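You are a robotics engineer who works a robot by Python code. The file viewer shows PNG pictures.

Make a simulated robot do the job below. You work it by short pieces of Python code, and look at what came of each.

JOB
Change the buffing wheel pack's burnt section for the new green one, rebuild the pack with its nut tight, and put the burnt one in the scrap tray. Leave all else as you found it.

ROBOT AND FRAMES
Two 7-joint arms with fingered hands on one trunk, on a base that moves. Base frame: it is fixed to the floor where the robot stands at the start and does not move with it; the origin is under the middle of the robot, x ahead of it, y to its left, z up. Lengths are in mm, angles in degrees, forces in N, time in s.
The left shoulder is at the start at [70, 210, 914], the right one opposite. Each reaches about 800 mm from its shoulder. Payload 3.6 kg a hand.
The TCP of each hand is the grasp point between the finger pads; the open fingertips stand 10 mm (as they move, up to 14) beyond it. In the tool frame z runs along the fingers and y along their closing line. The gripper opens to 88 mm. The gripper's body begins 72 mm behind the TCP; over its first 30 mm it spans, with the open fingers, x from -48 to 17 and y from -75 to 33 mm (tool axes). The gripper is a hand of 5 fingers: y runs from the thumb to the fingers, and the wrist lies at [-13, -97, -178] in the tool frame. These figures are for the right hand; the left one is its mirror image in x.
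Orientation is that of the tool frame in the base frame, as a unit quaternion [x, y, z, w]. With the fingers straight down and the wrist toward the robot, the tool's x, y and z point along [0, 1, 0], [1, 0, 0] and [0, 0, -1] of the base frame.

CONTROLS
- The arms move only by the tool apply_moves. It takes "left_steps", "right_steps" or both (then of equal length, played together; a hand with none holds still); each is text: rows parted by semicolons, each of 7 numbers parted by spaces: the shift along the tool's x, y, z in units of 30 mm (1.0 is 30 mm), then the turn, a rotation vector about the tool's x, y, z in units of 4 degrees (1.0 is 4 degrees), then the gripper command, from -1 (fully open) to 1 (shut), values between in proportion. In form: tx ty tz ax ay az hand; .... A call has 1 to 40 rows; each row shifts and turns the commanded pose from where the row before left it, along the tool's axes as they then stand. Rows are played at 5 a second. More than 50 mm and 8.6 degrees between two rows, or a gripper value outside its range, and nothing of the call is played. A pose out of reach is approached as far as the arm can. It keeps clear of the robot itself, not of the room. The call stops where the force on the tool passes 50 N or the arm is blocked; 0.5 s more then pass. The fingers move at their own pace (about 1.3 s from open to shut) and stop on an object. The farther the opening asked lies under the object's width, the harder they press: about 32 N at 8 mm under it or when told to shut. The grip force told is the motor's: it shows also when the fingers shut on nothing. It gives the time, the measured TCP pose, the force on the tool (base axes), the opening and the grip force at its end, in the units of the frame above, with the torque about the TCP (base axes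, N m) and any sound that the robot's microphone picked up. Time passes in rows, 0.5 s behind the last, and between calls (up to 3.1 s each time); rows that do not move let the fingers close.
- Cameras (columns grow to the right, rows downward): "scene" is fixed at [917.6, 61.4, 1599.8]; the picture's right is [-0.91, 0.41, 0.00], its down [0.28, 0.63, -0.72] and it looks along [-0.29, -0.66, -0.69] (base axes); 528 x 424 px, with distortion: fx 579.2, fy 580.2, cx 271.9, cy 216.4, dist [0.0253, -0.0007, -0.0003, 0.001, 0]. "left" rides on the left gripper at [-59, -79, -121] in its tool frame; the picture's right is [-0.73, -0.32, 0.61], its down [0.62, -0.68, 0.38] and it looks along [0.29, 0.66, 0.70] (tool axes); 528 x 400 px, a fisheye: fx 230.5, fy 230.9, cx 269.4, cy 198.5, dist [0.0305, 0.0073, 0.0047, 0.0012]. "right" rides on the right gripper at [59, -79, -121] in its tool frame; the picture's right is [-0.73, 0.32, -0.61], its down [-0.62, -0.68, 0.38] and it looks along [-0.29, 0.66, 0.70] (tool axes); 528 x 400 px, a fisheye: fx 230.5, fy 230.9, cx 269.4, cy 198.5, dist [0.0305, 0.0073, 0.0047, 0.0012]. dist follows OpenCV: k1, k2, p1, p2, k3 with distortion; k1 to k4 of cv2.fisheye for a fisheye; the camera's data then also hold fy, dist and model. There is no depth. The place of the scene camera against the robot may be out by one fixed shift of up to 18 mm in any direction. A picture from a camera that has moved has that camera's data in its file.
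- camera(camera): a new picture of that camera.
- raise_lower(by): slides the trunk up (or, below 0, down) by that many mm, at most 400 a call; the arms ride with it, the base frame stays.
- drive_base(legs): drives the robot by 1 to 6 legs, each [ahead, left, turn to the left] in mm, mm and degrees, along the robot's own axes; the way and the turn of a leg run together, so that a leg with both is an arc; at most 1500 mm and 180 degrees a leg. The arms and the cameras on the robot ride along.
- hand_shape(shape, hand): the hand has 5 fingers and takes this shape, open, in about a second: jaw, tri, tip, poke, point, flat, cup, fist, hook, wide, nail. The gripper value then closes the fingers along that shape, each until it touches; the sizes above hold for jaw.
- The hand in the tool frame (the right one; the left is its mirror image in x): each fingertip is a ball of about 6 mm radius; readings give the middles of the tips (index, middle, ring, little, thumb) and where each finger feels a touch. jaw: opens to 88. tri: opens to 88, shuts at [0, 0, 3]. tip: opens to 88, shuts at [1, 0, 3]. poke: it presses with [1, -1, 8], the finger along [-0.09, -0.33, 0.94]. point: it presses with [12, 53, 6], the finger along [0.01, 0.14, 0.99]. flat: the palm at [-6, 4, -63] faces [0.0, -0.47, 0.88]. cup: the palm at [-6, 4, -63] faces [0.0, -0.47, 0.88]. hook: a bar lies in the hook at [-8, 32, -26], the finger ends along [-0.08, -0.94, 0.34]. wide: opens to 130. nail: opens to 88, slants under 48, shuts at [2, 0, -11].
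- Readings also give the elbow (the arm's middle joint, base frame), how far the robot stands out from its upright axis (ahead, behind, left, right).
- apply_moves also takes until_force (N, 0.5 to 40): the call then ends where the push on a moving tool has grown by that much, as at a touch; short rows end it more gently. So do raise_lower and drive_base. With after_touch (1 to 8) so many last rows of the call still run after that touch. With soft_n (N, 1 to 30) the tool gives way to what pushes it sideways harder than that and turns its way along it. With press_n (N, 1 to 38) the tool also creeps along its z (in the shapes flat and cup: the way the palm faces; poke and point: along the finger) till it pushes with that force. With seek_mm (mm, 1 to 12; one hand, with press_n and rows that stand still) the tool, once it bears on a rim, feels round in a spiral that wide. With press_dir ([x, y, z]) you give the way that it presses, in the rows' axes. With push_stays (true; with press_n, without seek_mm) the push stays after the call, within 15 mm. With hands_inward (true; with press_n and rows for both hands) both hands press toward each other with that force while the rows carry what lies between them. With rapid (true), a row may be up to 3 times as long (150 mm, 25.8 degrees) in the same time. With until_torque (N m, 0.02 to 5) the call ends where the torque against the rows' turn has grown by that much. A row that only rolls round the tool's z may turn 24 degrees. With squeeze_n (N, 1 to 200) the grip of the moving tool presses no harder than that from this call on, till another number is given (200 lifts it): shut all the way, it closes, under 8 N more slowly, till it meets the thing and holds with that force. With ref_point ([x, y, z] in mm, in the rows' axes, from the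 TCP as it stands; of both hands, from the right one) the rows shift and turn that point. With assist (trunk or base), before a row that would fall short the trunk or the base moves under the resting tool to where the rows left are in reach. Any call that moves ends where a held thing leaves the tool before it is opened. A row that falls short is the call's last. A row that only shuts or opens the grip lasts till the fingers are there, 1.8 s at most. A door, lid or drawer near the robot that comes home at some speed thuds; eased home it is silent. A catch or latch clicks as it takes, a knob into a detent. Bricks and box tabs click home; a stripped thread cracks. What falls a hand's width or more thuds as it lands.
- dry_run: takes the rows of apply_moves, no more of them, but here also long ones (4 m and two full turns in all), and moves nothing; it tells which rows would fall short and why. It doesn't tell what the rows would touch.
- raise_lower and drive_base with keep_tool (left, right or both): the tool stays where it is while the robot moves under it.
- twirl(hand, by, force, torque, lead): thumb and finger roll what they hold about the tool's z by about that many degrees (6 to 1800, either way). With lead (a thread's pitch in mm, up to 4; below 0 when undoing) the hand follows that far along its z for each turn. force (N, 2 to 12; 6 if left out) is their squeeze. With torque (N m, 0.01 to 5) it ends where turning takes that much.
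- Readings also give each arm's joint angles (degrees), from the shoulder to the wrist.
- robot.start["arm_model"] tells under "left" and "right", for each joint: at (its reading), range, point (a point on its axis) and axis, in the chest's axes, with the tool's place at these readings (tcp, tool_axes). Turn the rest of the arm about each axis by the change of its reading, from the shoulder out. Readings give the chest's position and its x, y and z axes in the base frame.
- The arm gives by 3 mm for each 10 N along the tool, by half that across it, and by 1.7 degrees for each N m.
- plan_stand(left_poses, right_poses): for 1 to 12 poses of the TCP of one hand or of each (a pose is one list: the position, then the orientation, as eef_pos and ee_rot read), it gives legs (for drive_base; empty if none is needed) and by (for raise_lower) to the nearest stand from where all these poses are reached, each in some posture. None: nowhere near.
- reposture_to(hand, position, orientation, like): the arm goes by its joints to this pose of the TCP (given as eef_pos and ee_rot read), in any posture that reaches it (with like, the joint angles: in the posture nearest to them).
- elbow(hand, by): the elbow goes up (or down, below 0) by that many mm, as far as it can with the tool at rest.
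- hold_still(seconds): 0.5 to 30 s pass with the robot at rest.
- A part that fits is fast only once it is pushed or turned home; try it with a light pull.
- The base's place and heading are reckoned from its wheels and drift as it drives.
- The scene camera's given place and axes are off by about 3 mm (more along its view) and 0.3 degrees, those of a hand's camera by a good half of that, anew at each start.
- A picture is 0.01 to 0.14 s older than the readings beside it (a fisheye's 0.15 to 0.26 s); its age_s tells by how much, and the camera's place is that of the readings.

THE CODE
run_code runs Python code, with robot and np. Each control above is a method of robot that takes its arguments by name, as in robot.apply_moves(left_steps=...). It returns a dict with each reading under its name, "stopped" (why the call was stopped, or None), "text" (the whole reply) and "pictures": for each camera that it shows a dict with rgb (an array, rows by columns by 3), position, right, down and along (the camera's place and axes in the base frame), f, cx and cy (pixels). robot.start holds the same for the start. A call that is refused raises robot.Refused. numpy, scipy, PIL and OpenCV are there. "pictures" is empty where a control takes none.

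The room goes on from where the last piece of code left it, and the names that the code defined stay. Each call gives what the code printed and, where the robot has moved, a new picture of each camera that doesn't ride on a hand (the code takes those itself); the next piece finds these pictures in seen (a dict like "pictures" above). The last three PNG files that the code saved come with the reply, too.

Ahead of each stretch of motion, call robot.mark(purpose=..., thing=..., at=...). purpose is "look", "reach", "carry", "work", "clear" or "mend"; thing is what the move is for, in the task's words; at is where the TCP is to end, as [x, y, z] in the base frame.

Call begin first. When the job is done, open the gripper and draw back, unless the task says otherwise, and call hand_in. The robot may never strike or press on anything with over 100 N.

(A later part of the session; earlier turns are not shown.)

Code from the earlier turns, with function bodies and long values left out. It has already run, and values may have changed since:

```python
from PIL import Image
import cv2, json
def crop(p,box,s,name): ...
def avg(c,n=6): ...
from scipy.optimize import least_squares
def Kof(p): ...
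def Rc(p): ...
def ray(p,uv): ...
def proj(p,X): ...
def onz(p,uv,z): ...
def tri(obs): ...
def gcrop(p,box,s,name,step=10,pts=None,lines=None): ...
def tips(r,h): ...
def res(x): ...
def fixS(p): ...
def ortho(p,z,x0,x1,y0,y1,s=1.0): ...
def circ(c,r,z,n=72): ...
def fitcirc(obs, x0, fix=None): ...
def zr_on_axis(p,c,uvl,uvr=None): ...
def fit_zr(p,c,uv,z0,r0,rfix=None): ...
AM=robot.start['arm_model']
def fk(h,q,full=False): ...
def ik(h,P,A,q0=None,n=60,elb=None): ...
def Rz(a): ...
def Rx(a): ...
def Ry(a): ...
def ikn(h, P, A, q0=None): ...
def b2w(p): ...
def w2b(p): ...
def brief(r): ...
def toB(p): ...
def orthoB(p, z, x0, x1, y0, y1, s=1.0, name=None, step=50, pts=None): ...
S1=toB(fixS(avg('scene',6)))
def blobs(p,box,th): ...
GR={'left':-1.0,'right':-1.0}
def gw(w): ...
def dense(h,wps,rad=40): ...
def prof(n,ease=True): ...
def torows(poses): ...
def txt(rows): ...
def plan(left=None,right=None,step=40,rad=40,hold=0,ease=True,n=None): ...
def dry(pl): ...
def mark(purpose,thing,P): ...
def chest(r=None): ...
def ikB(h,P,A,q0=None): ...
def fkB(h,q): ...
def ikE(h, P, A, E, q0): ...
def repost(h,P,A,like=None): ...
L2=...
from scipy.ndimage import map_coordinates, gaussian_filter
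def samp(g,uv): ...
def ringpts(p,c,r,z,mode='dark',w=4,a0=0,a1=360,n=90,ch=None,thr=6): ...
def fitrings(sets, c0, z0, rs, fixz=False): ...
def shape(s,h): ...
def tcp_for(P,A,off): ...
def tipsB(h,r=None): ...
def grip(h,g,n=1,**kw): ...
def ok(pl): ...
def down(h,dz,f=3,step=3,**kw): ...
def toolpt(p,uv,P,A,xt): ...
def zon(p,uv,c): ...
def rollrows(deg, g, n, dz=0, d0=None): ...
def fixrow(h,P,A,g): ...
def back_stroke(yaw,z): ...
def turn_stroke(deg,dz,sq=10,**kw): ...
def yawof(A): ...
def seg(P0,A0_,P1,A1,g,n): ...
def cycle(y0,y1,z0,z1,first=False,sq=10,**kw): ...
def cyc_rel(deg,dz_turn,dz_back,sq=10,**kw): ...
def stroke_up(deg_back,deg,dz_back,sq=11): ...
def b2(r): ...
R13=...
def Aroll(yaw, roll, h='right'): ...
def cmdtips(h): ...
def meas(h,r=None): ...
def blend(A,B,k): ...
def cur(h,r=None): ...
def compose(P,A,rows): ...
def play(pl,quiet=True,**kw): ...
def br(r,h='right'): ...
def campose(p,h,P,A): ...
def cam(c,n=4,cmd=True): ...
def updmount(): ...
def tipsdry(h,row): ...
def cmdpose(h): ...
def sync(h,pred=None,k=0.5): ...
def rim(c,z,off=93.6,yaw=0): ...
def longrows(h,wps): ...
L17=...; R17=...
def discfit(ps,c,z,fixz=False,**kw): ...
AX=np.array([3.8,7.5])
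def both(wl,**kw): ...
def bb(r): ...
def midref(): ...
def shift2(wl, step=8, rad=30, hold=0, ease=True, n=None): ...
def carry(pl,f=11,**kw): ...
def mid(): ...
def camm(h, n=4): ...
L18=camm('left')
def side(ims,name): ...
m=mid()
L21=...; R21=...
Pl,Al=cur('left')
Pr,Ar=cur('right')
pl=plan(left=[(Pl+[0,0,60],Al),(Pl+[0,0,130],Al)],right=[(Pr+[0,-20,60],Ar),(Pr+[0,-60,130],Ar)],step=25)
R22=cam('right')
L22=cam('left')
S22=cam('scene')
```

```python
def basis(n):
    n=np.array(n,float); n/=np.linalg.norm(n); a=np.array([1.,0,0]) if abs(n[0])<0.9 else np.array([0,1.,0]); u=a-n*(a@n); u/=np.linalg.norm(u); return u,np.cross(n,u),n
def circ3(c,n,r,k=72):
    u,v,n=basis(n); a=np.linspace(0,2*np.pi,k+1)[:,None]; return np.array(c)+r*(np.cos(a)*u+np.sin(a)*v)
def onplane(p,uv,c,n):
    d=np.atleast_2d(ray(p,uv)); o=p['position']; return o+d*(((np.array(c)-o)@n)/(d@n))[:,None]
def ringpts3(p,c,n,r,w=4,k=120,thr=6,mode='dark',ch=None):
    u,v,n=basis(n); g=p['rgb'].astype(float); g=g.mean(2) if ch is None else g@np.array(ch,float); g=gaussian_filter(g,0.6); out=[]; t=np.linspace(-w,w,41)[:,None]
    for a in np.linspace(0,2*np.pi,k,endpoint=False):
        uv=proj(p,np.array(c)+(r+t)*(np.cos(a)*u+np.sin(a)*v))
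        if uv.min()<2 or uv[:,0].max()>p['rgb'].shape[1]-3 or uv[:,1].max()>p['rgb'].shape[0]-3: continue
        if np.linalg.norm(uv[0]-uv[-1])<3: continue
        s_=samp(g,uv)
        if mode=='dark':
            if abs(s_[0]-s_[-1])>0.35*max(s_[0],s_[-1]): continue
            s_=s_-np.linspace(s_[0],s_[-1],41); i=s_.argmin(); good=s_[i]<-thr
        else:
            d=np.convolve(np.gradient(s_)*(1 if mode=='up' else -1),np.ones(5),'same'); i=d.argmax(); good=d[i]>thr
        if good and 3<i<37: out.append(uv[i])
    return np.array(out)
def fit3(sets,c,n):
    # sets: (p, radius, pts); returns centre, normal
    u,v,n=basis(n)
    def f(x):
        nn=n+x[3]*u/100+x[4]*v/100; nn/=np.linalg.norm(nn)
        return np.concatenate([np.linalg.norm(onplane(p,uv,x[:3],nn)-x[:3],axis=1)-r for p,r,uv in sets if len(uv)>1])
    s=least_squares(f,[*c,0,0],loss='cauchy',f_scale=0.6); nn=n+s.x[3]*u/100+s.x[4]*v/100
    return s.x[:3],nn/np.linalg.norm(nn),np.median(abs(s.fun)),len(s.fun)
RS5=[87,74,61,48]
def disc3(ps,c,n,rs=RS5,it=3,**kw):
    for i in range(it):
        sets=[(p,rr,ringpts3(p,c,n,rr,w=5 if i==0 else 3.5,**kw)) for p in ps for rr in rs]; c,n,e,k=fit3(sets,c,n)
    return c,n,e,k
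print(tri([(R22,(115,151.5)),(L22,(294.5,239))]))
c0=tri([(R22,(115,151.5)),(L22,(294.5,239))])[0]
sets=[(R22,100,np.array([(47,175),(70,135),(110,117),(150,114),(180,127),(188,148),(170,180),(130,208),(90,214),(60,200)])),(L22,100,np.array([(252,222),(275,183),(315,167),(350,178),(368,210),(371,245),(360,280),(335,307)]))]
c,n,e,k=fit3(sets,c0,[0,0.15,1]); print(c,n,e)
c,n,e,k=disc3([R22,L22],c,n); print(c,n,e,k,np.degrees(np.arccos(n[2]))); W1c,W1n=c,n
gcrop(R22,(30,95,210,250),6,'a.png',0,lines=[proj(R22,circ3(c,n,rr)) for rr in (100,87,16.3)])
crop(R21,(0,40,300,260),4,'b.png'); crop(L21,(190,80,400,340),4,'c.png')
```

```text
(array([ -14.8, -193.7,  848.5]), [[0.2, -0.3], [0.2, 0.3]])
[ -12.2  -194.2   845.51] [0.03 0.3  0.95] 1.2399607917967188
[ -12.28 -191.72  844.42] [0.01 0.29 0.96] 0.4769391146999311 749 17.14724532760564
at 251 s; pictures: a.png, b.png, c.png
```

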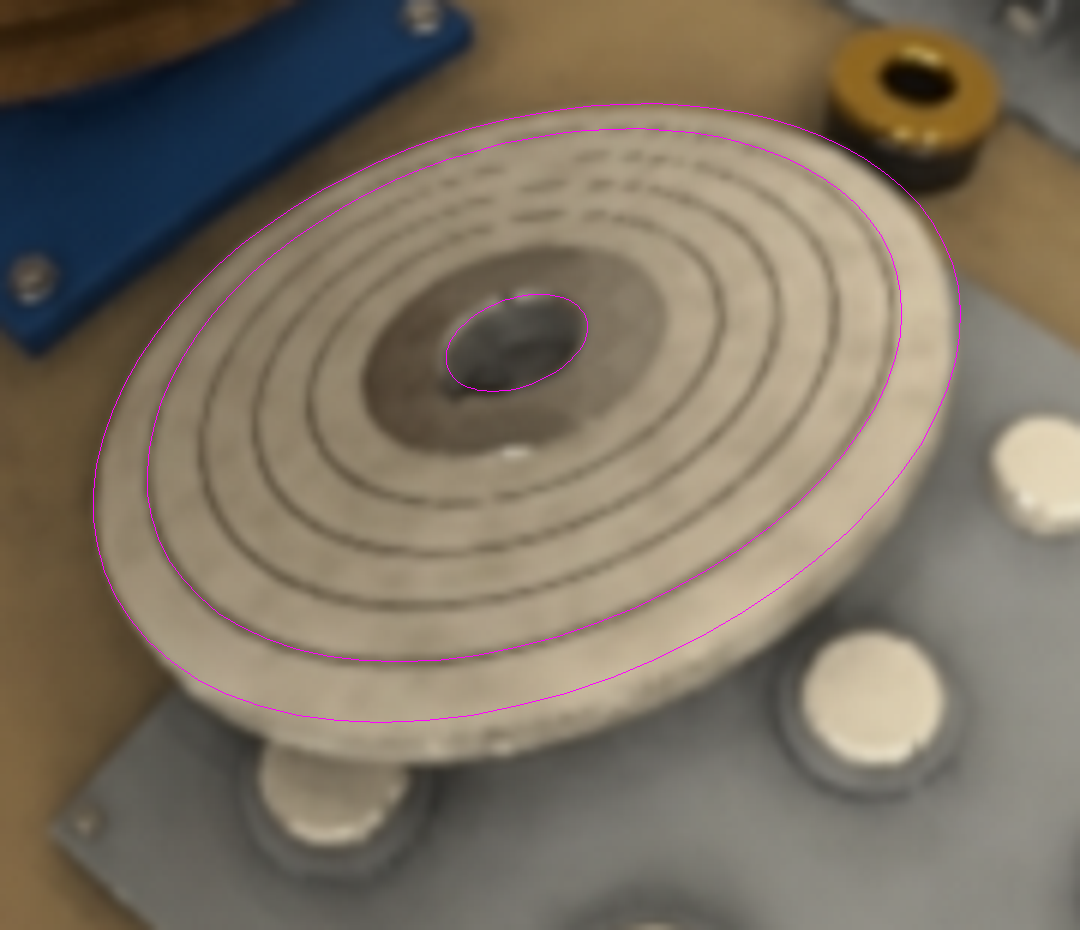

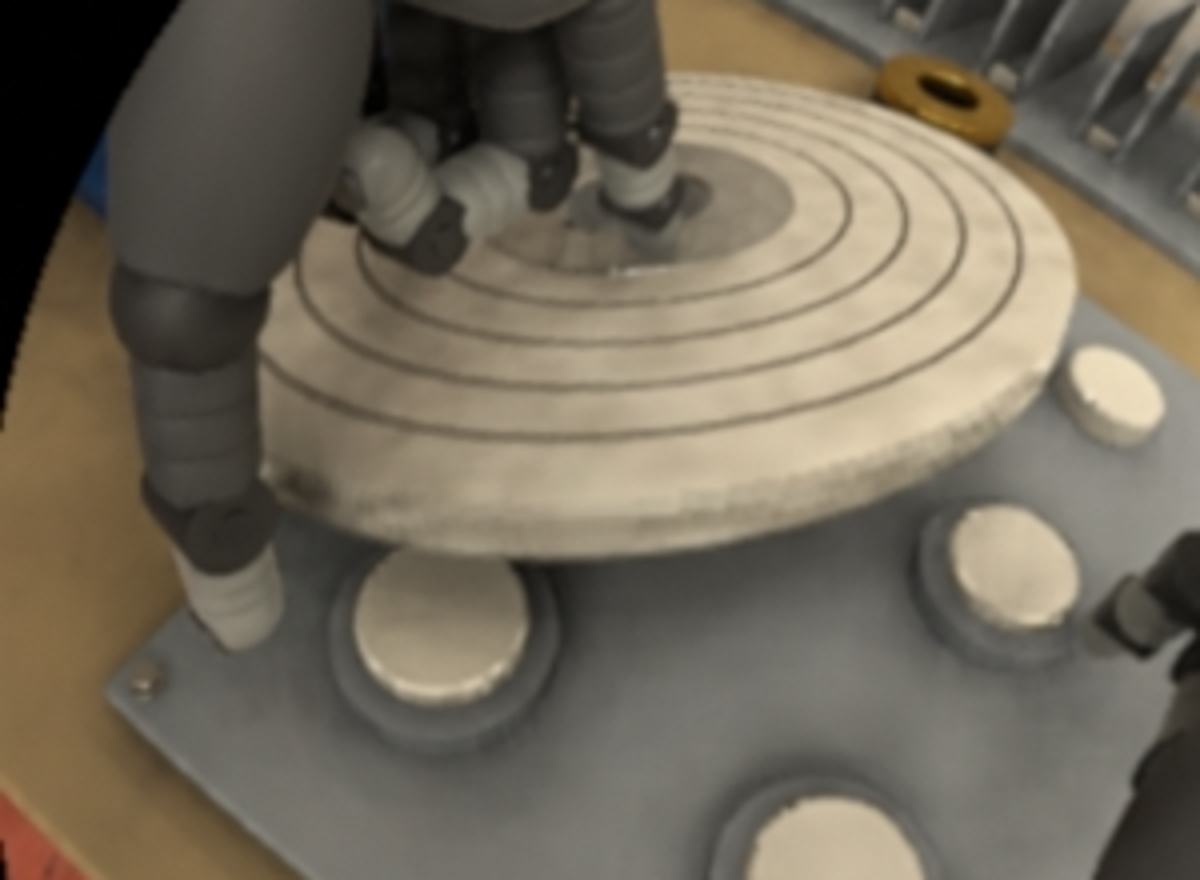

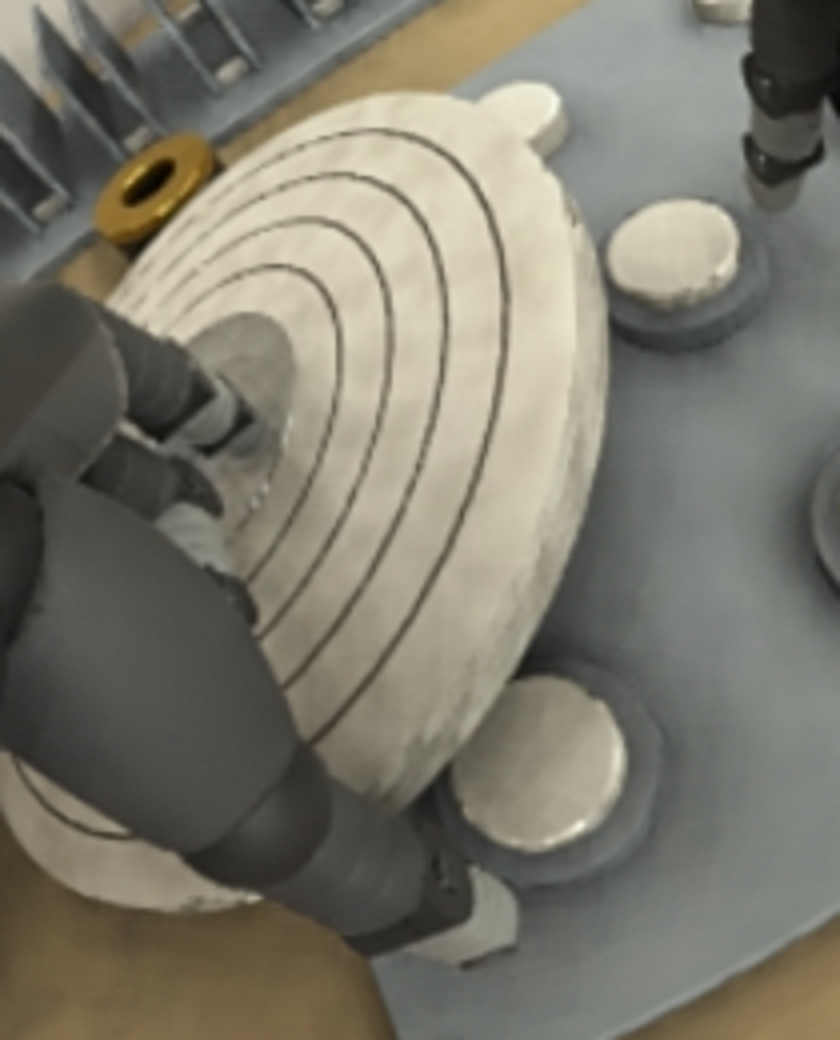

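```python
def faceview(p,c,n,R=102,s=3,u=None):
    u0,v0,n=basis(n)
    if u is not None: u0=np.array(u,float)-n*(np.array(u,float)@n); u0/=np.linalg.norm(u0); v0=np.cross(n,u0)
    t=np.arange(R,-R,-1/s); V,U=np.meshgrid(t,t)   # up = +u, left = +v, seen from +n
    uv=proj(p,np.array(c)+U.reshape(-1,1)*u0+V.reshape(-1,1)*v0).astype(np.float32)
    return cv2.remap(p['rgb'],uv[:,0].reshape(U.shape),uv[:,1].reshape(U.shape),cv2.INTER_CUBIC)
def enh(im):
    g=im.astype(float).mean(2); g=cv2.medianBlur(g.astype(np.uint8),11).astype(float); d=gaussian_filter(g,2)/np.maximum(gaussian_filter(g,22),1)-1
    return np.clip(128+d*2500,0,255).astype(np.uint8)
Z3=np.array([0,0,1.])
ims=[faceview(L17,[4.2,6.4,1003],Z3),faceview(R17,[2.6,8.5,1003],Z3),faceview(L22,W1c,W1n),faceview(R22,W1c,W1n)]
top=np.hstack([enh(i) for i in ims[:2]]); bot=np.hstack([enh(i) for i in ims[2:]]); Image.fromarray(np.vstack([top,bot])).save('a.png')
side([Image.fromarray(faceview(p,W1c,W1n,40,6)) for p in (L22,R22,S22)],'b.png')
# green section
for p,uv in [(R13,(343,48.5)),(L22,(285,68)),(L17,(434,43)),(S1,(397.3,57.5))]: print(onplane(p,uv,[0,-335,0],np.array([0,1.,0])))
gc,gn,e,k=disc3([L17,L2,S1],[272,-331,908],[0,1,0],thr=2); print(gc,gn,e,k)
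side([Image.fromarray(faceview(p,gc,gn,45,4,u=[0,0,1])) for p in (L17,L18,L22,S1)],'c.png')
```

```text
[[ 305.24 -335.    905.74]]
[[ 254.53 -335.    915.12]]
[[ 263.57 -335.    908.14]]
[[ 251.85 -335.    913.85]]
[ 281.09 -339.8   900.77] [-0.06  0.98  0.17] 0.5650216808729311 102
at 251 s; pictures: a.png, b.png, c.png
```

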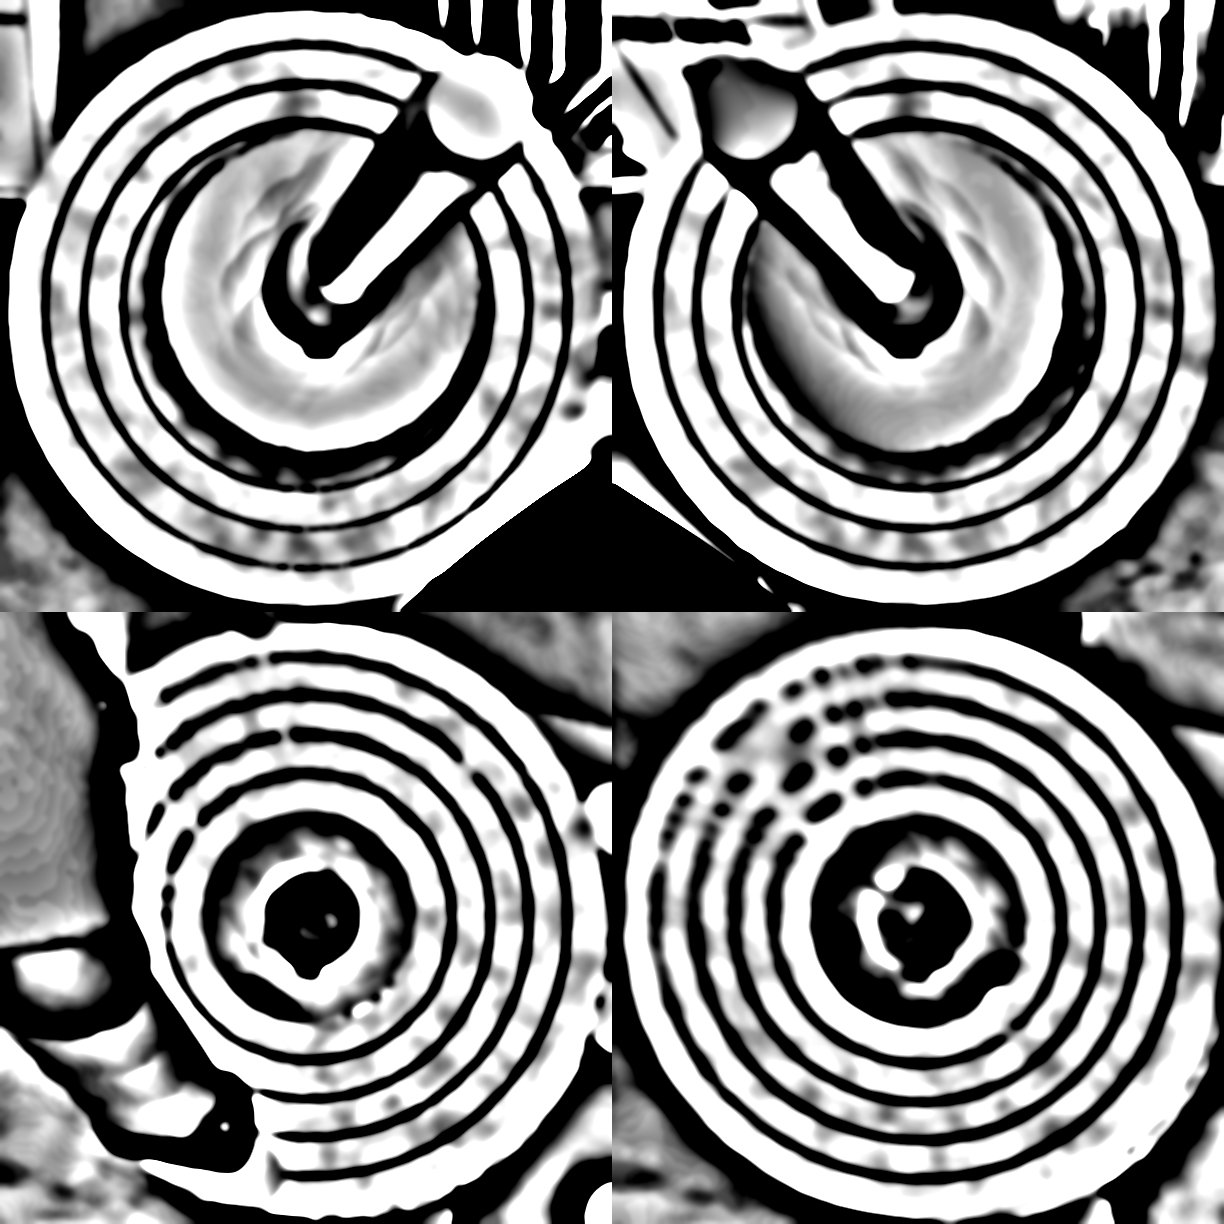

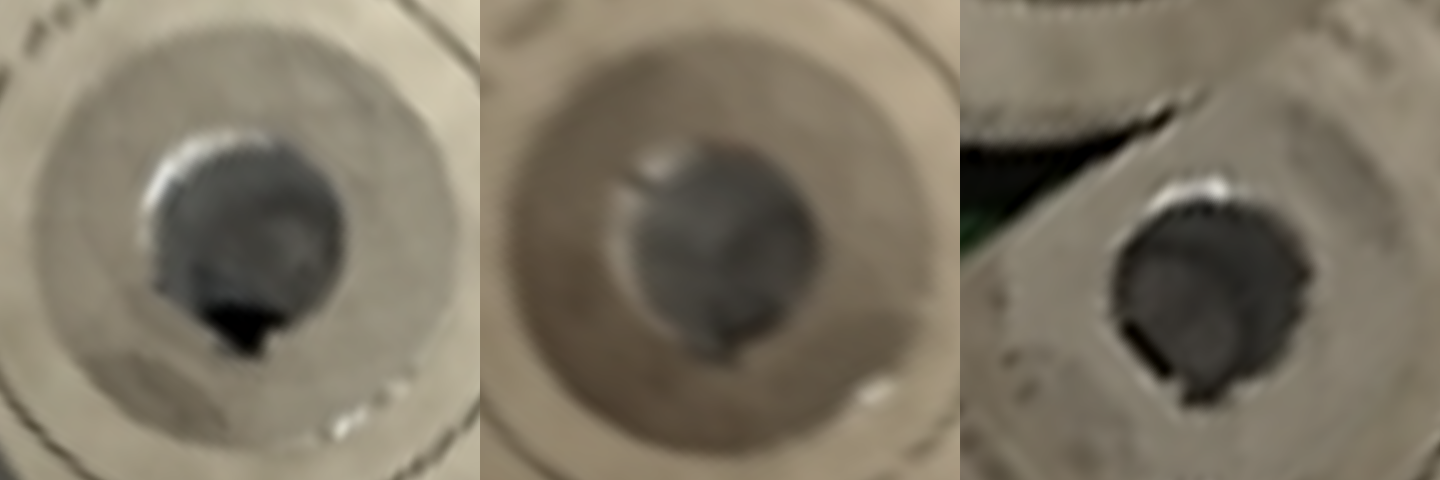

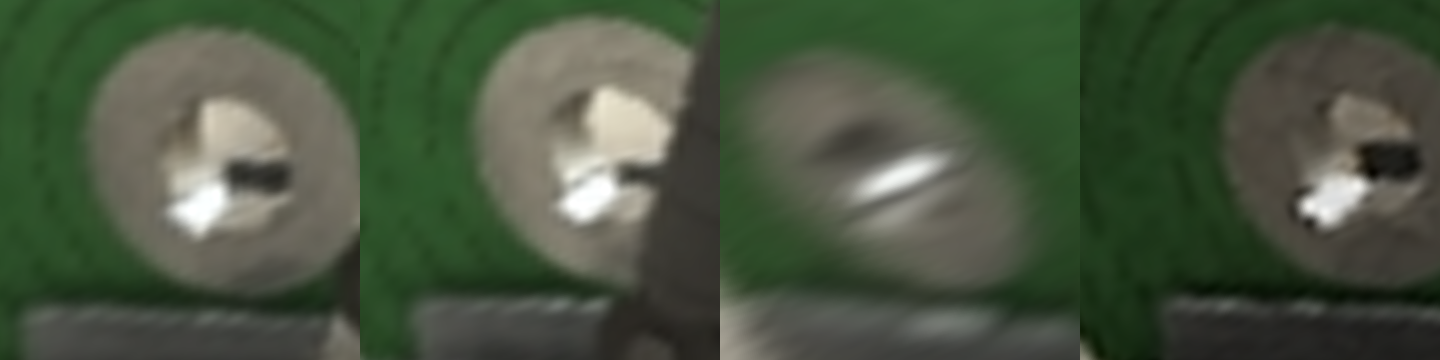

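```python
from scipy.ndimage import gaussian_filter1d
def polar(p,c,n):
    u,v,n=basis(n); a=np.radians(np.arange(360)); rr=np.array([64,66,68,70,71,77,79,81,83,84,90,92,94,96.])
    X=np.array(c)+rr[:,None,None]*(np.cos(a)[None,:,None]*u+np.sin(a)[None,:,None]*v)
    g=samp(gaussian_filter(p['rgb'].astype(float).mean(2),0.7),proj(p,X.reshape(-1,3)).reshape(len(rr),360,2))
    d=np.log(np.maximum(g,1)); d=gaussian_filter1d(d,1,axis=1,mode='wrap')-gaussian_filter1d(d,8,axis=1,mode='wrap')
    return np.where(abs(d)<0.035,d,0)
def pcorr(a,b):
    out=[]
    for m,bb_ in (('same',b),('mirror',b[:,::-1])):
        cs=[np.corrcoef(a.ravel(),np.roll(bb_,k,1).ravel())[0,1] for k in range(360)]; out.append((m,int(np.argmax(cs)),round(max(cs),2)))
    return out
pa=polar(L17,[4.2,6.4,1003],Z3); pb=polar(R17,[2.6,8.5,1003],Z3); pc=polar(L22,W1c,W1n); pd=polar(R22,W1c,W1n)
print('before L/R',pcorr(pa,pb),'after L/R',pcorr(pc,pd),'before/after',pcorr(pa+pb,pc+pd))
def Apinch(zdir,ydir):
    z=np.array(zdir,float); z/=np.linalg.norm(z); y=np.array(ydir,float); y-=z*(y@z); y/=np.linalg.norm(y); return np.c_[np.cross(y,z),y,z]
def ikall(h,P,A,N=14,seed=0):
    rs=np.random.RandomState(seed); rg=np.array(AM[h]['range']); out=[]
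    for i in range(N):
        q0=np.array([rs.uniform(0,100),rs.uniform(0,70),rs.uniform(-110,0),90,rs.uniform(-150,150),rs.uniform(-60,60),rs.uniform(-150,150)])
        q,e,m,el=ikB(h,P,A,q0)
        if e<2 and q[1]<100 and not any(np.abs(q-o[0]).max()<35 for o in out): out.append((q,m,el))
    return sorted(out,key=lambda o:-o[1])
def show(name,h,P,A):
    print(name,np.round(P))
    for o in ikall(h,P,A)[:4]: print('    ',o[0].astype(int),o[1],o[2])
def rimpose(c,n,az,r=86,pitch=0):
    # c: centre of the section's mid-plane; thumb on the +n side; az: direction from the centre to the hand
    u,v,n=basis(n); e=np.cos(np.radians(az))*u+np.sin(np.radians(az))*v
    A=Apinch(-e,-n); A=A@Rx(pitch); return np.array(c)+r*e-A@[0,0,3],A
W1m=W1c-6*W1n
for az in (270,245,225): show('W1 az%d'%az,'right',*rimpose(W1m,W1n,az))
for az in (270,245,225):
    show('arbor hi az%d'%az,'right',*rimpose([*AX,1100],Z3,az)); show('arbor lo az%d'%az,'right',*rimpose([*AX,980],Z3,az))
```

```text
before L/R [('same', 0, np.float64(0.63)), ('mirror', 289, np.float64(0.16))] after L/R [('same', 0, np.float64(0.43)), ('mirror', 208, np.float64(0.15))] before/after [('same', 68, np.float64(0.13)), ('mirror', 224, np.float64(0.12))]
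W1 az270 [ -12. -279.  865.]
     [ 34  46 -65  82 -88  52 -74] 29 [-251. -555. 1136.]
     [ 27  43 -54  82  86 -58 106] 23 [-267. -545. 1116.]
W1 az245 [ -50. -270.  863.]
     [   2   44  -39  104 -129   42  -37] 35 [-361. -556. 1090.]
     [  64   51 -124  104    3  -15 -130] 23 [-208. -577. 1216.]
     [-10  24 -14 104  46 -60 123] 21 [-414. -475. 1038.]
     [  77   43 -143  104  151   18   94] 4 [-168. -549. 1246.]
W1 az225 [ -75. -253.  858.]
     [  32   51  -94  111  -13  -40 -123] 33 [-280. -575. 1139.]
     [-25   0  -4 111  23 -51 124] 23 [-498. -358. 1031.]
     [ -24   10  -10  111 -159   48  -44] 5 [-490. -404. 1033.]
     [  41   50 -105  111  164   42   66] 0 [-255. -572. 1153.]
arbor hi az270 [   4.  -82. 1100.]
     [ 79  37 -99 103 112 -31 137] 35 [-136. -513. 1267.]
     [ 58  35 -71 103 -87  48 -37] 33 [-164. -508. 1187.]
     [  92   33 -116  103  -46   21  -58] 31 [-123. -499. 1320.]
     [ 50  32 -61 103  88 -55 143] 26 [-176. -497. 1158.]
arbor lo az270 [  4. -82. 980.]
     [ 42  29 -67  89 -89  46 -55] 35 [-197. -479. 1121.]
     [ 34  25 -55  89  82 -55 124] 26 [-219. -462. 1093.]
     [  91   16 -143   89 -135  -20   35] 4 [ -95. -419. 1306.]
arbor hi az245 [ -34.  -73. 1100.]
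     [  44   34  -67  125 -138   54   17] 19 [-199. -505. 1138.]
     [  81   36 -107  125   30  -34 -126] 19 [-134. -511. 1275.]
     [ 104   25 -131  125    2  -27  -82] 16 [-111. -463. 1373.]
     [ 114   15 -143  125  162   30  129] 2 [-111. -415. 1423.]
arbor lo az245 [-34. -73. 980.]
     [  75   28 -122  110   -6  -26  -97] 25 [-125. -475. 1236.]
     [  18   26  -53  110 -142   47  -10] 22 [-290. -467. 1055.]
     [ -1   3 -26 110  35 -65 141] 16 [-374. -361. 1015.]
     [  86   20 -135  110  158   29  110] 6 [-103. -440. 1279.]
arbor hi az225 [ -59.  -55. 1100.]
     [  86   20 -114  131   13  -65  -88] 13 [-100. -434. 1289.]
     [-11 -19 -33 131  -3 -80 155] 1 [-430. -242. 1038.]
arbor lo az225 [-59. -55. 980.]
     [  55   24 -106  116   -5  -57 -103] 24 [-161. -454. 1149.]
     [-19 -14 -26 116   5 -57 147] 9 [-467. -269. 1035.]
at 251 s; pictures: none, as the robot has not moved
```

```python
AS=Aroll(10,42)
show('S1','right',[*AX,992],AS); show('S1 hi','right',[*AX,1100],AS); show('peg','right',[-101,-302,822],AS)
gl=rim(AX,1036,106)['left']
Pl,Al=cur('left'); Pr,Ar=cur('right')
pl=plan(left=[([-60,-200,1090],Al),([-30,-90,1115],Al),([0,90,1115],gl[1]),(*gl,-1)],right=[([-60,-330,1020],Aroll(5,20)),([-10,-150,1030],AS),([8,-32,1016],AS,gw(76))],rad=60,step=34)
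if ok(pl):
    mark('reach','red spacer',[*AX,992])
    r=play(pl); bb(r)
    R23=cam('right'); L23=cam('left'); crop(R23,(0,0,528,400),2.2,'a.png'); crop(L23,(228,0,528,330),3.4,'b.png')
```

```text
S1 [  4.   8. 992.]
     [ 36  12 -63  96  23 -49  75] 32 [-204. -393. 1084.]
     [  46   16  -76   96 -157   45  -92] 7 [-172. -410. 1118.]
S1 hi [   4.    8. 1100.]
     [ 57  17 -72 106  33 -58  91] 23 [-137. -414. 1165.]
     [  70   19  -87  106 -146   51  -75] 18 [-112. -425. 1223.]
peg [-101 -302  822]
     [ 19  57 -75  95  32   3  66] 49 [-323. -598. 1146.]
     [ 16  57 -70  95 -16   2 113] 49 [-331. -597. 1141.]
     [  1  51 -48  95  96 -12  -8] 49 [-370. -582. 1114.]
     [  22   58  -78   95 -127   -4 -134] 37 [-318. -599. 1149.]
t 258.0 left cmd [   4.2  113.8 1037.5] meas [   4.8  114.  1038. ] rot [-0.  -0.1 -9.8] F [-0.5  0.1  0.1] T [0.01 0.01 0.01] w 77.3 gf 0.1 q [ 101   72 -124  123   45  -43   76] elb [-285.  347. 1322.] touch None heard None stop None
t 258.0 right cmd [   8.1  -31.9 1016.1] meas [   8.8  -31.3 1016.2] rot [ 9.6 -0.  42. ] F [-0.3  0.4  0.3] T [0.02 0.01 0.04] w 75.3 gf 0.2 q [ 63  25 -91 104  25 -41 106] elb [-136. -458. 1185.] touch None heard None stop None
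   tips L [[-1.0, 49.2, 2.3], [-0.3, -50.2, 0.9]] R [[-0.2, 44.1, 3.0], [0.2, -44.8, 2.9]]
at 259 s; pictures: scene, a.png, b.png
```

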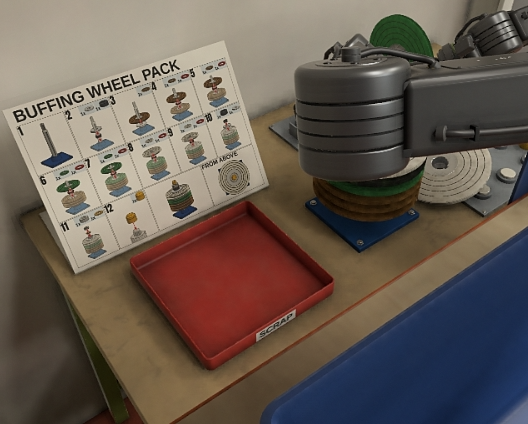

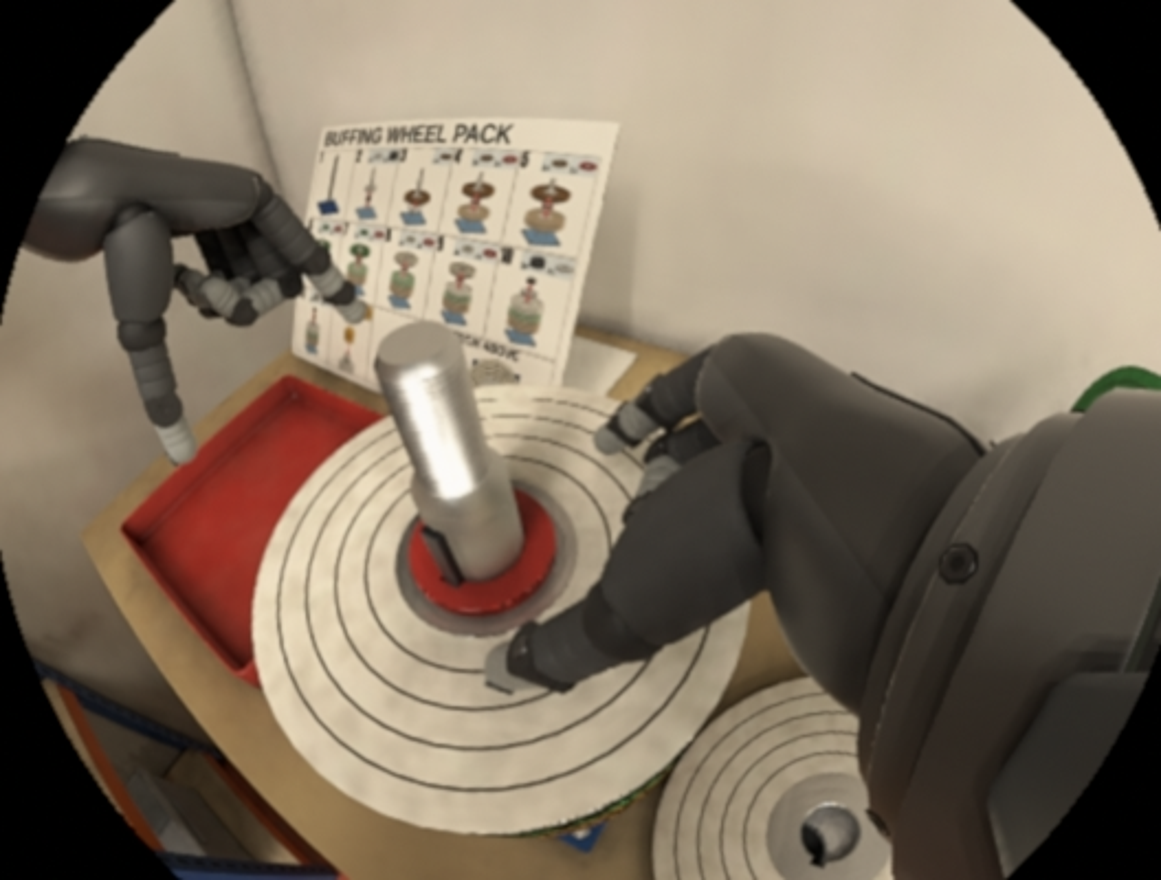

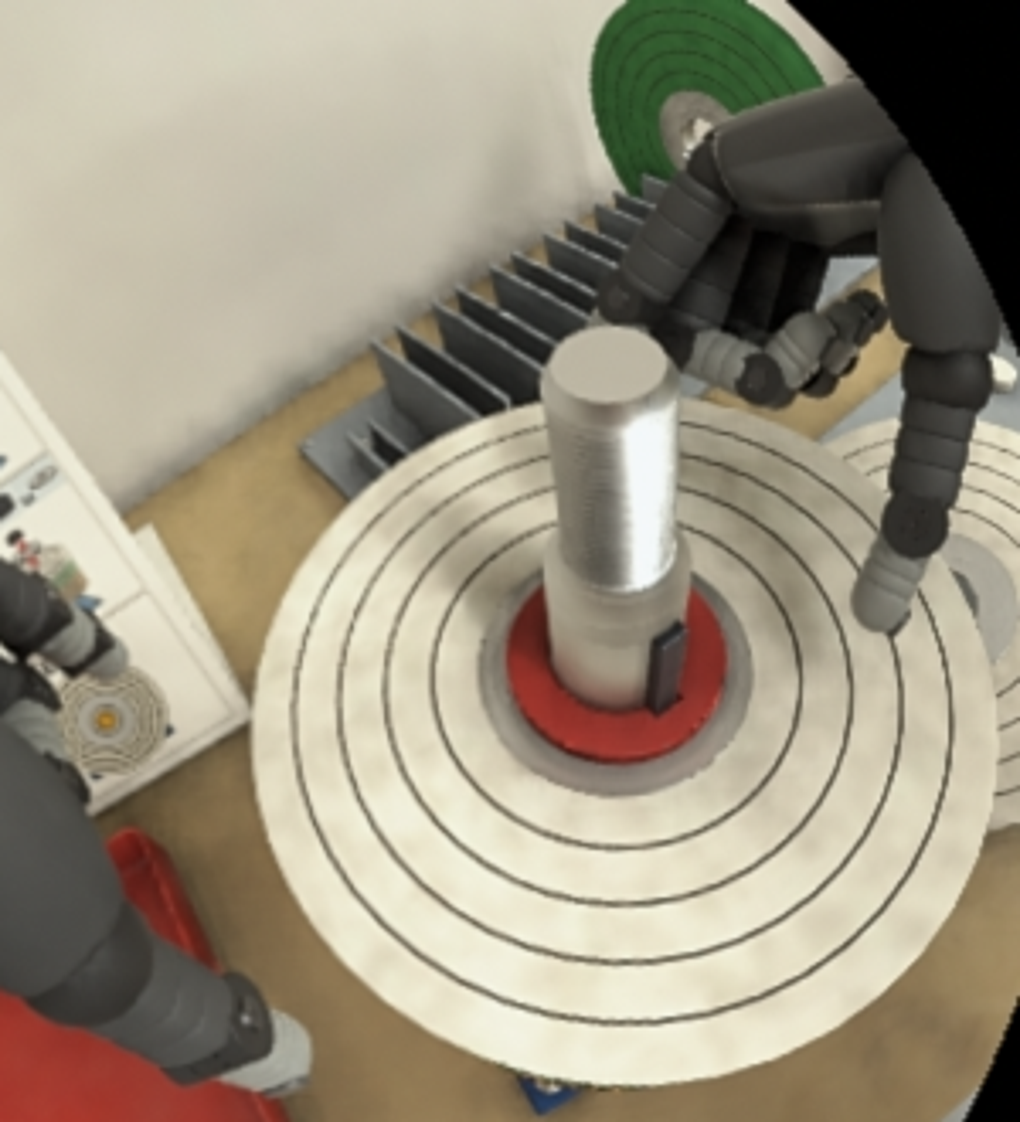

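```python
for ps in ([L23],[R23],[L23,R23]): print(disc3(ps,[*AX,984],Z3))
cl=disc3([L23],[*AX,984],Z3)[0]; cr=disc3([R23],[*AX,984],Z3)[0]
def ov(p,c,mod,box,s,name):
    return gcrop(p,box,s,name,0,lines=[proj(p,circ(c,r_,c[2]+z)) for r_,z in mod])
mod=[(35,0.5),(28,0.5),(28,6),(16,6),(16,36),(14,44),(12,44),(9.5,96)]
a=ov(L23,cl,mod,(360,85,460,245),6,'a.png'); b=ov(R23,cr,mod,(160,135,270,295),6,'a.png'); side([a,b],'a.png')
a=gcrop(L23,(365,150,455,240),8,'b.png',10); b=gcrop(R23,(175,205,265,295),8,'b.png',10); side([a,b],'b.png')
```

```text
(array([  4.08,   6.53, 984.58]), array([-0., -0.,  1.]), np.float64(0.17300359367160922), 434)
(array([  2.44,   8.03, 983.81]), array([-0., -0.,  1.]), np.float64(0.17203804955163804), 331)
(array([  3.67,   6.75, 985.24]), array([ 0.01, -0.  ,  1.  ]), np.float64(0.3520340199829093), 757)
at 259 s; pictures: a.png, b.png
```

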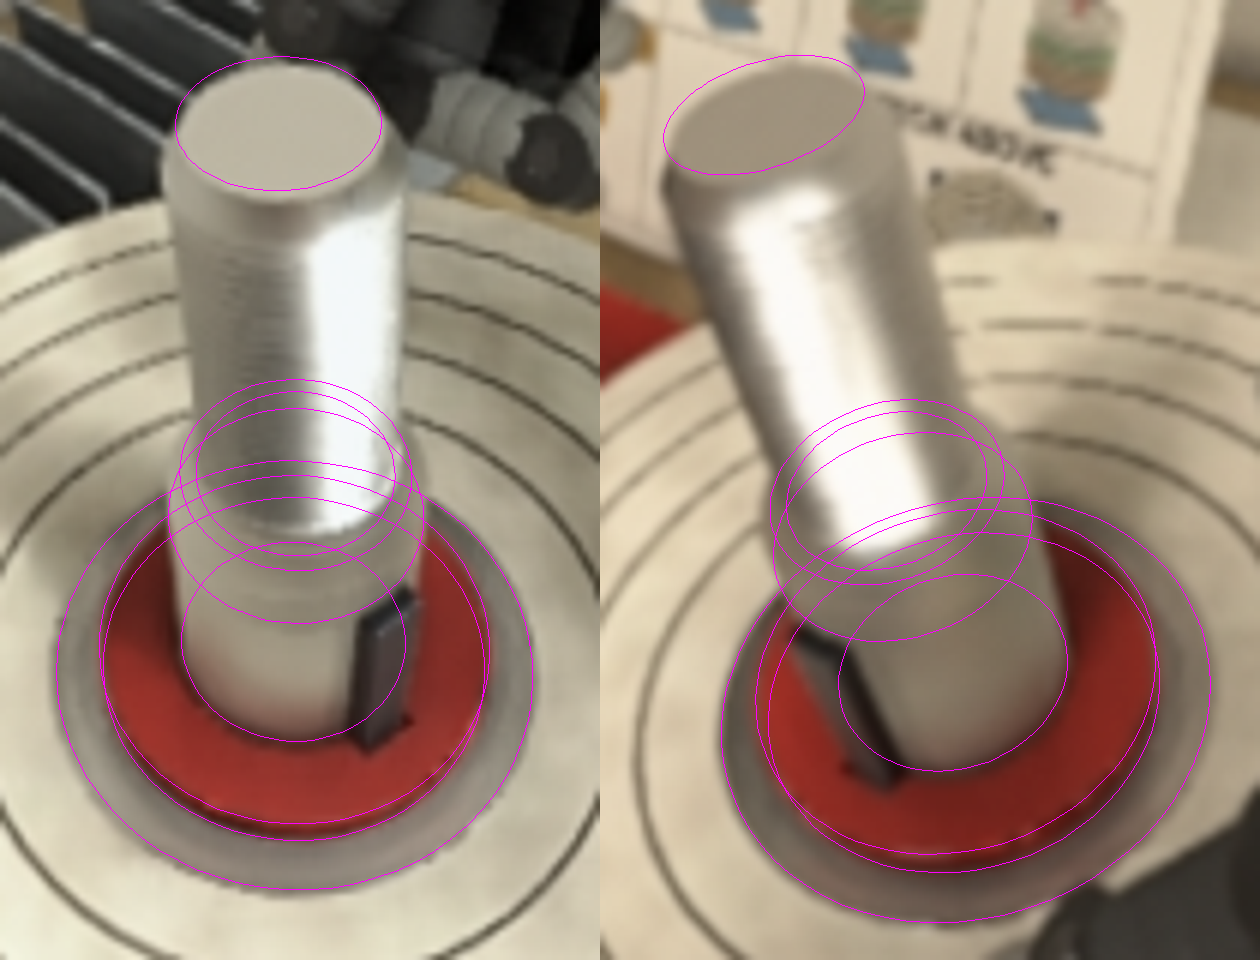

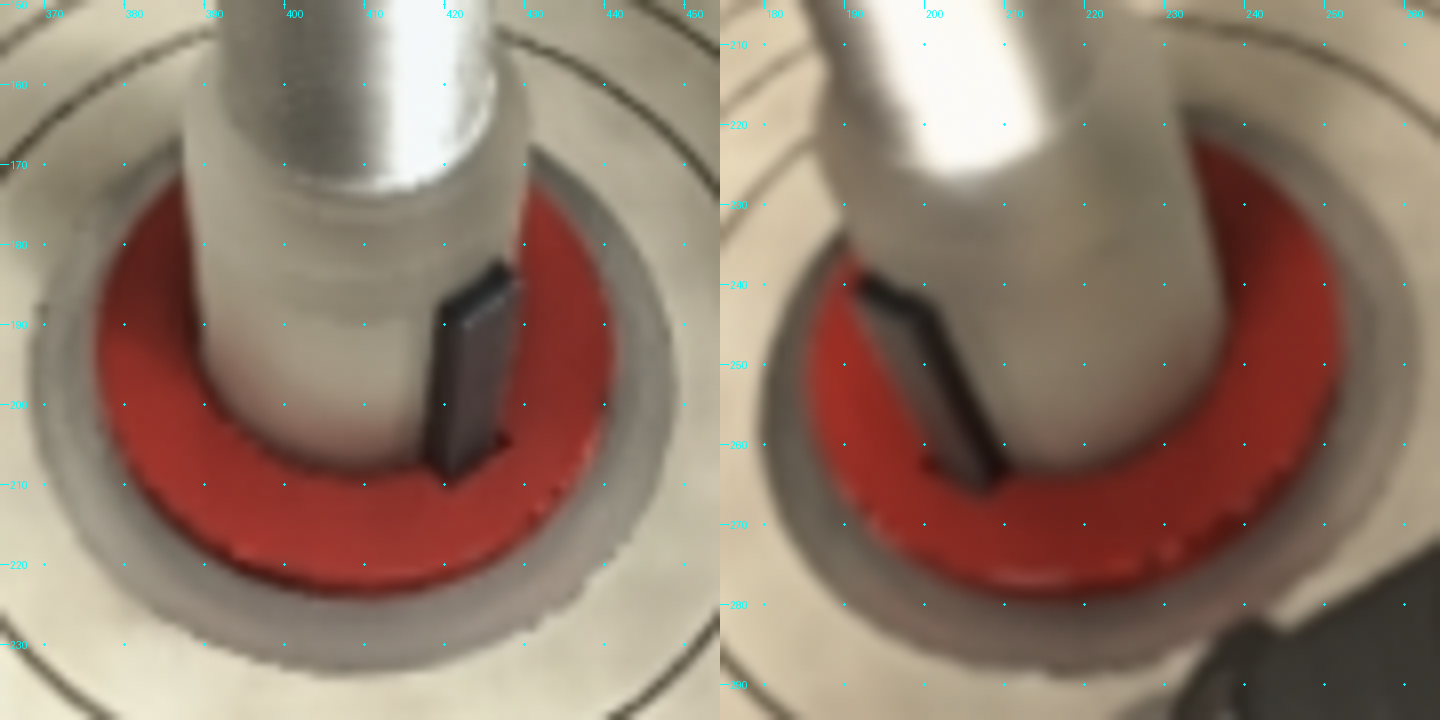

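```python
SP_XY=np.array([4.0,5.6])
Ps=tcp_for([*SP_XY,996],AS,[0,-0.4,3])
r=play(plan(right=[(Ps+[1,-6,10],AS,gw(70)),(Ps,AS,gw(67))],step=9,rad=10),until_force=5); br(r)
if r['stopped'] is None:
    r=down('right',9,f=2,step=1.5); br(r); print(tipsB('right')[[0,4]])
L24=cam('left'); R24=cam('right'); side([crop(L24,(340,70,500,260),4.5,'a.png'),crop(R24,(170,150,330,340),4.5,'a.png')],'a.png')
```

```text
t 263.0 right cmd [  4.8   3.8 998.6] meas [  4.3   3.3 998.8] rot [ 9.7 -0.  41.9] F [0.2 0.5 0. ] T [ 0.01 -0.02  0.02] w 67.3 gf 0.0 q [ 61  19 -92  99  22 -42 108] elb [-132. -424. 1169.] touch None heard None stop None
t 264.9 right cmd [  5.   4. 993.] meas [  5.    5.3 993.8] rot [ 9.7 -0.  41.9] F [ 1.2 -0.3  0.2] T [-0.02  0.   -0.01] w 67.3 gf 0.1 q [ 60  18 -92  98  21 -41 107] elb [-136. -422. 1166.] touch [None, None, None, None, [-4.5, -45.2, 9.4]] heard None stop stopped in row 6 (right hand): the force on the tool changed by as much as was asked; the commanded pose now lies on the row's line, as far along as the tool got
[[ 42.41  13.72 991.53]
 [-35.79   0.52 991.53]]
at 265 s; pictures: scene, a.png
```

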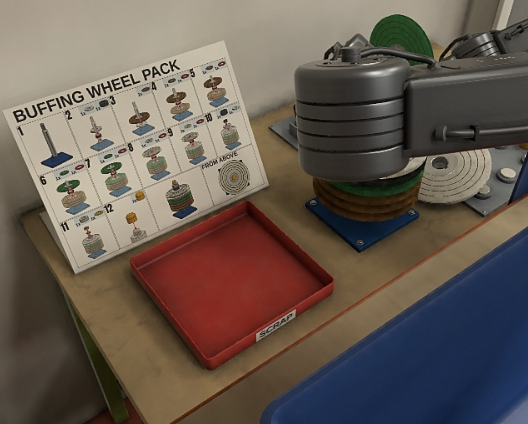

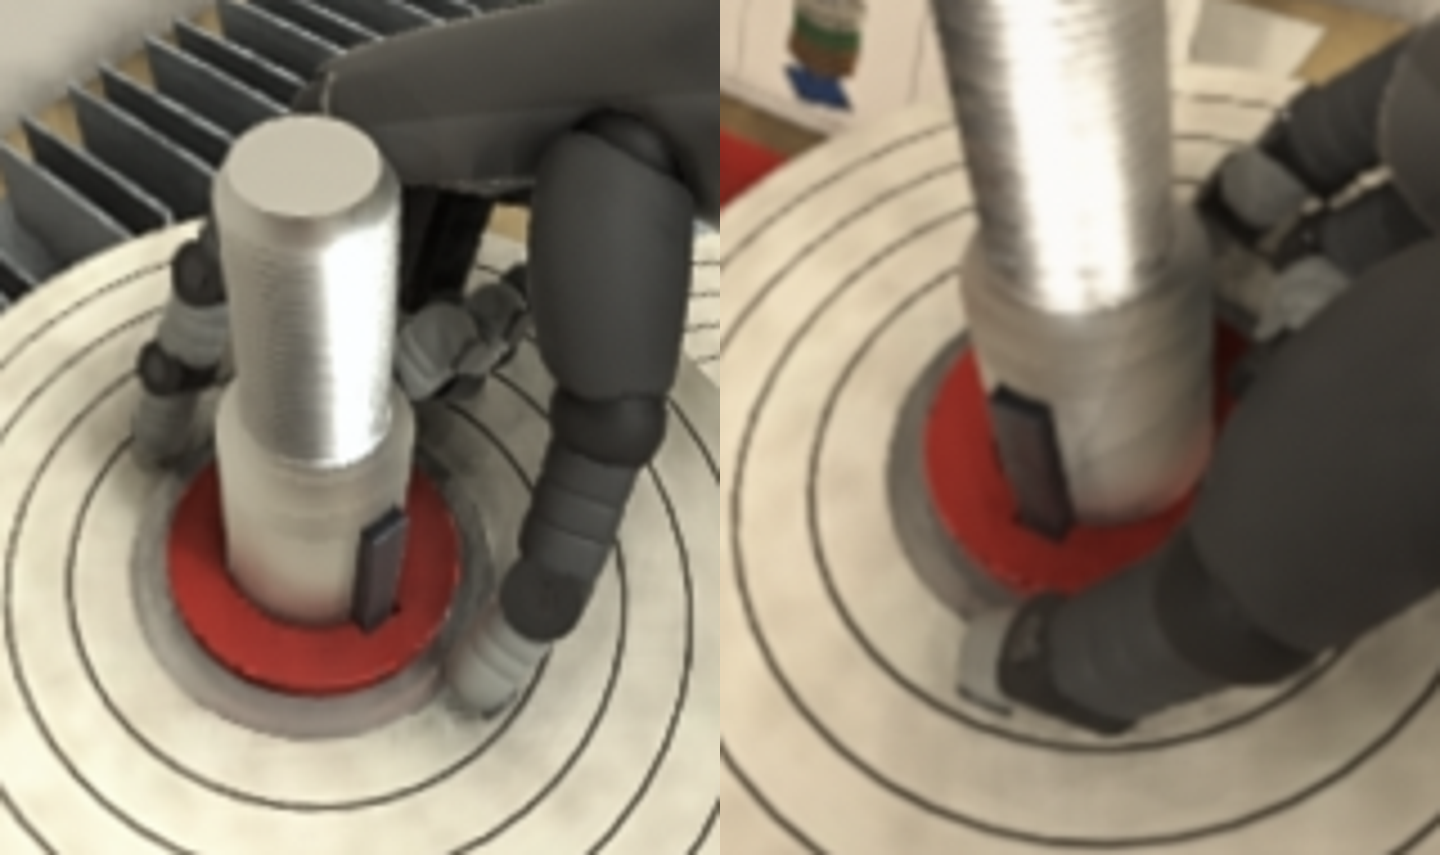

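```python
P,A=cur('right'); Rp=Rz(10)@Ry(1.1)@Rz(-10); piv=P+A@[-4.5,-45,9.4]
P1=piv+Rp@(P-piv); A1=Rp@A
rows=torows([(P,A,GR['right']),(P1,A1,GR['right'])])+[[0]*6+[gw(36)]]
r=play({'right':rows},squeeze_n=7); br(r); print(r['right_fingertips'])
P,A=cur('right'); S1_PICK=(P,A)
mark('carry','red spacer',[-101,-302,822])
r=play(plan(right=[(P+[0,0,14],A)],step=3),until_force=5); br(r)
L25=cam('left'); R25=cam('right'); side([crop(L25,(340,70,500,260),4.5,'a.png'),crop(R25,(170,150,330,340),4.5,'a.png')],'a.png')
```

```text
t 268.4 right cmd [  5.1   3.6 992.2] meas [  5.2   4.8 993.9] rot [10.   0.9 42. ] F [-0.3 -0.9  4.5] T [ 0.01 -0.07  0.  ] w 50.4 gf 7.2 q [ 61  18 -92  98  23 -41 107] elb [-132. -424. 1167.] touch [[-2.4, 32.5, 8.0], None, None, None, [-0.7, -28.7, 3.9]] heard None stop None
[[1.5, 30.8, 3.1], [-8.1, -2.9, -40.0], [-21.0, -6.0, -47.1], [-30.7, -7.1, -52.7], [0.6, -31.2, 3.3]]
t 270.4 right cmd [   5.     3.7 1006.2] meas [   5.     3.2 1007. ] rot [ 9.9  1.  42. ] F [-0.3 -0.6 -0.1] T [-0.02  0.   -0.01] w 37.8 gf 3.4 q [ 62  19 -91  99  25 -42 106] elb [-128. -424. 1176.] touch [[-4.0, 26.5, 8.5], None, None, None, [-2.7, -25.5, 8.4]] heard None stop None
at 271 s; pictures: scene, a.png
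```

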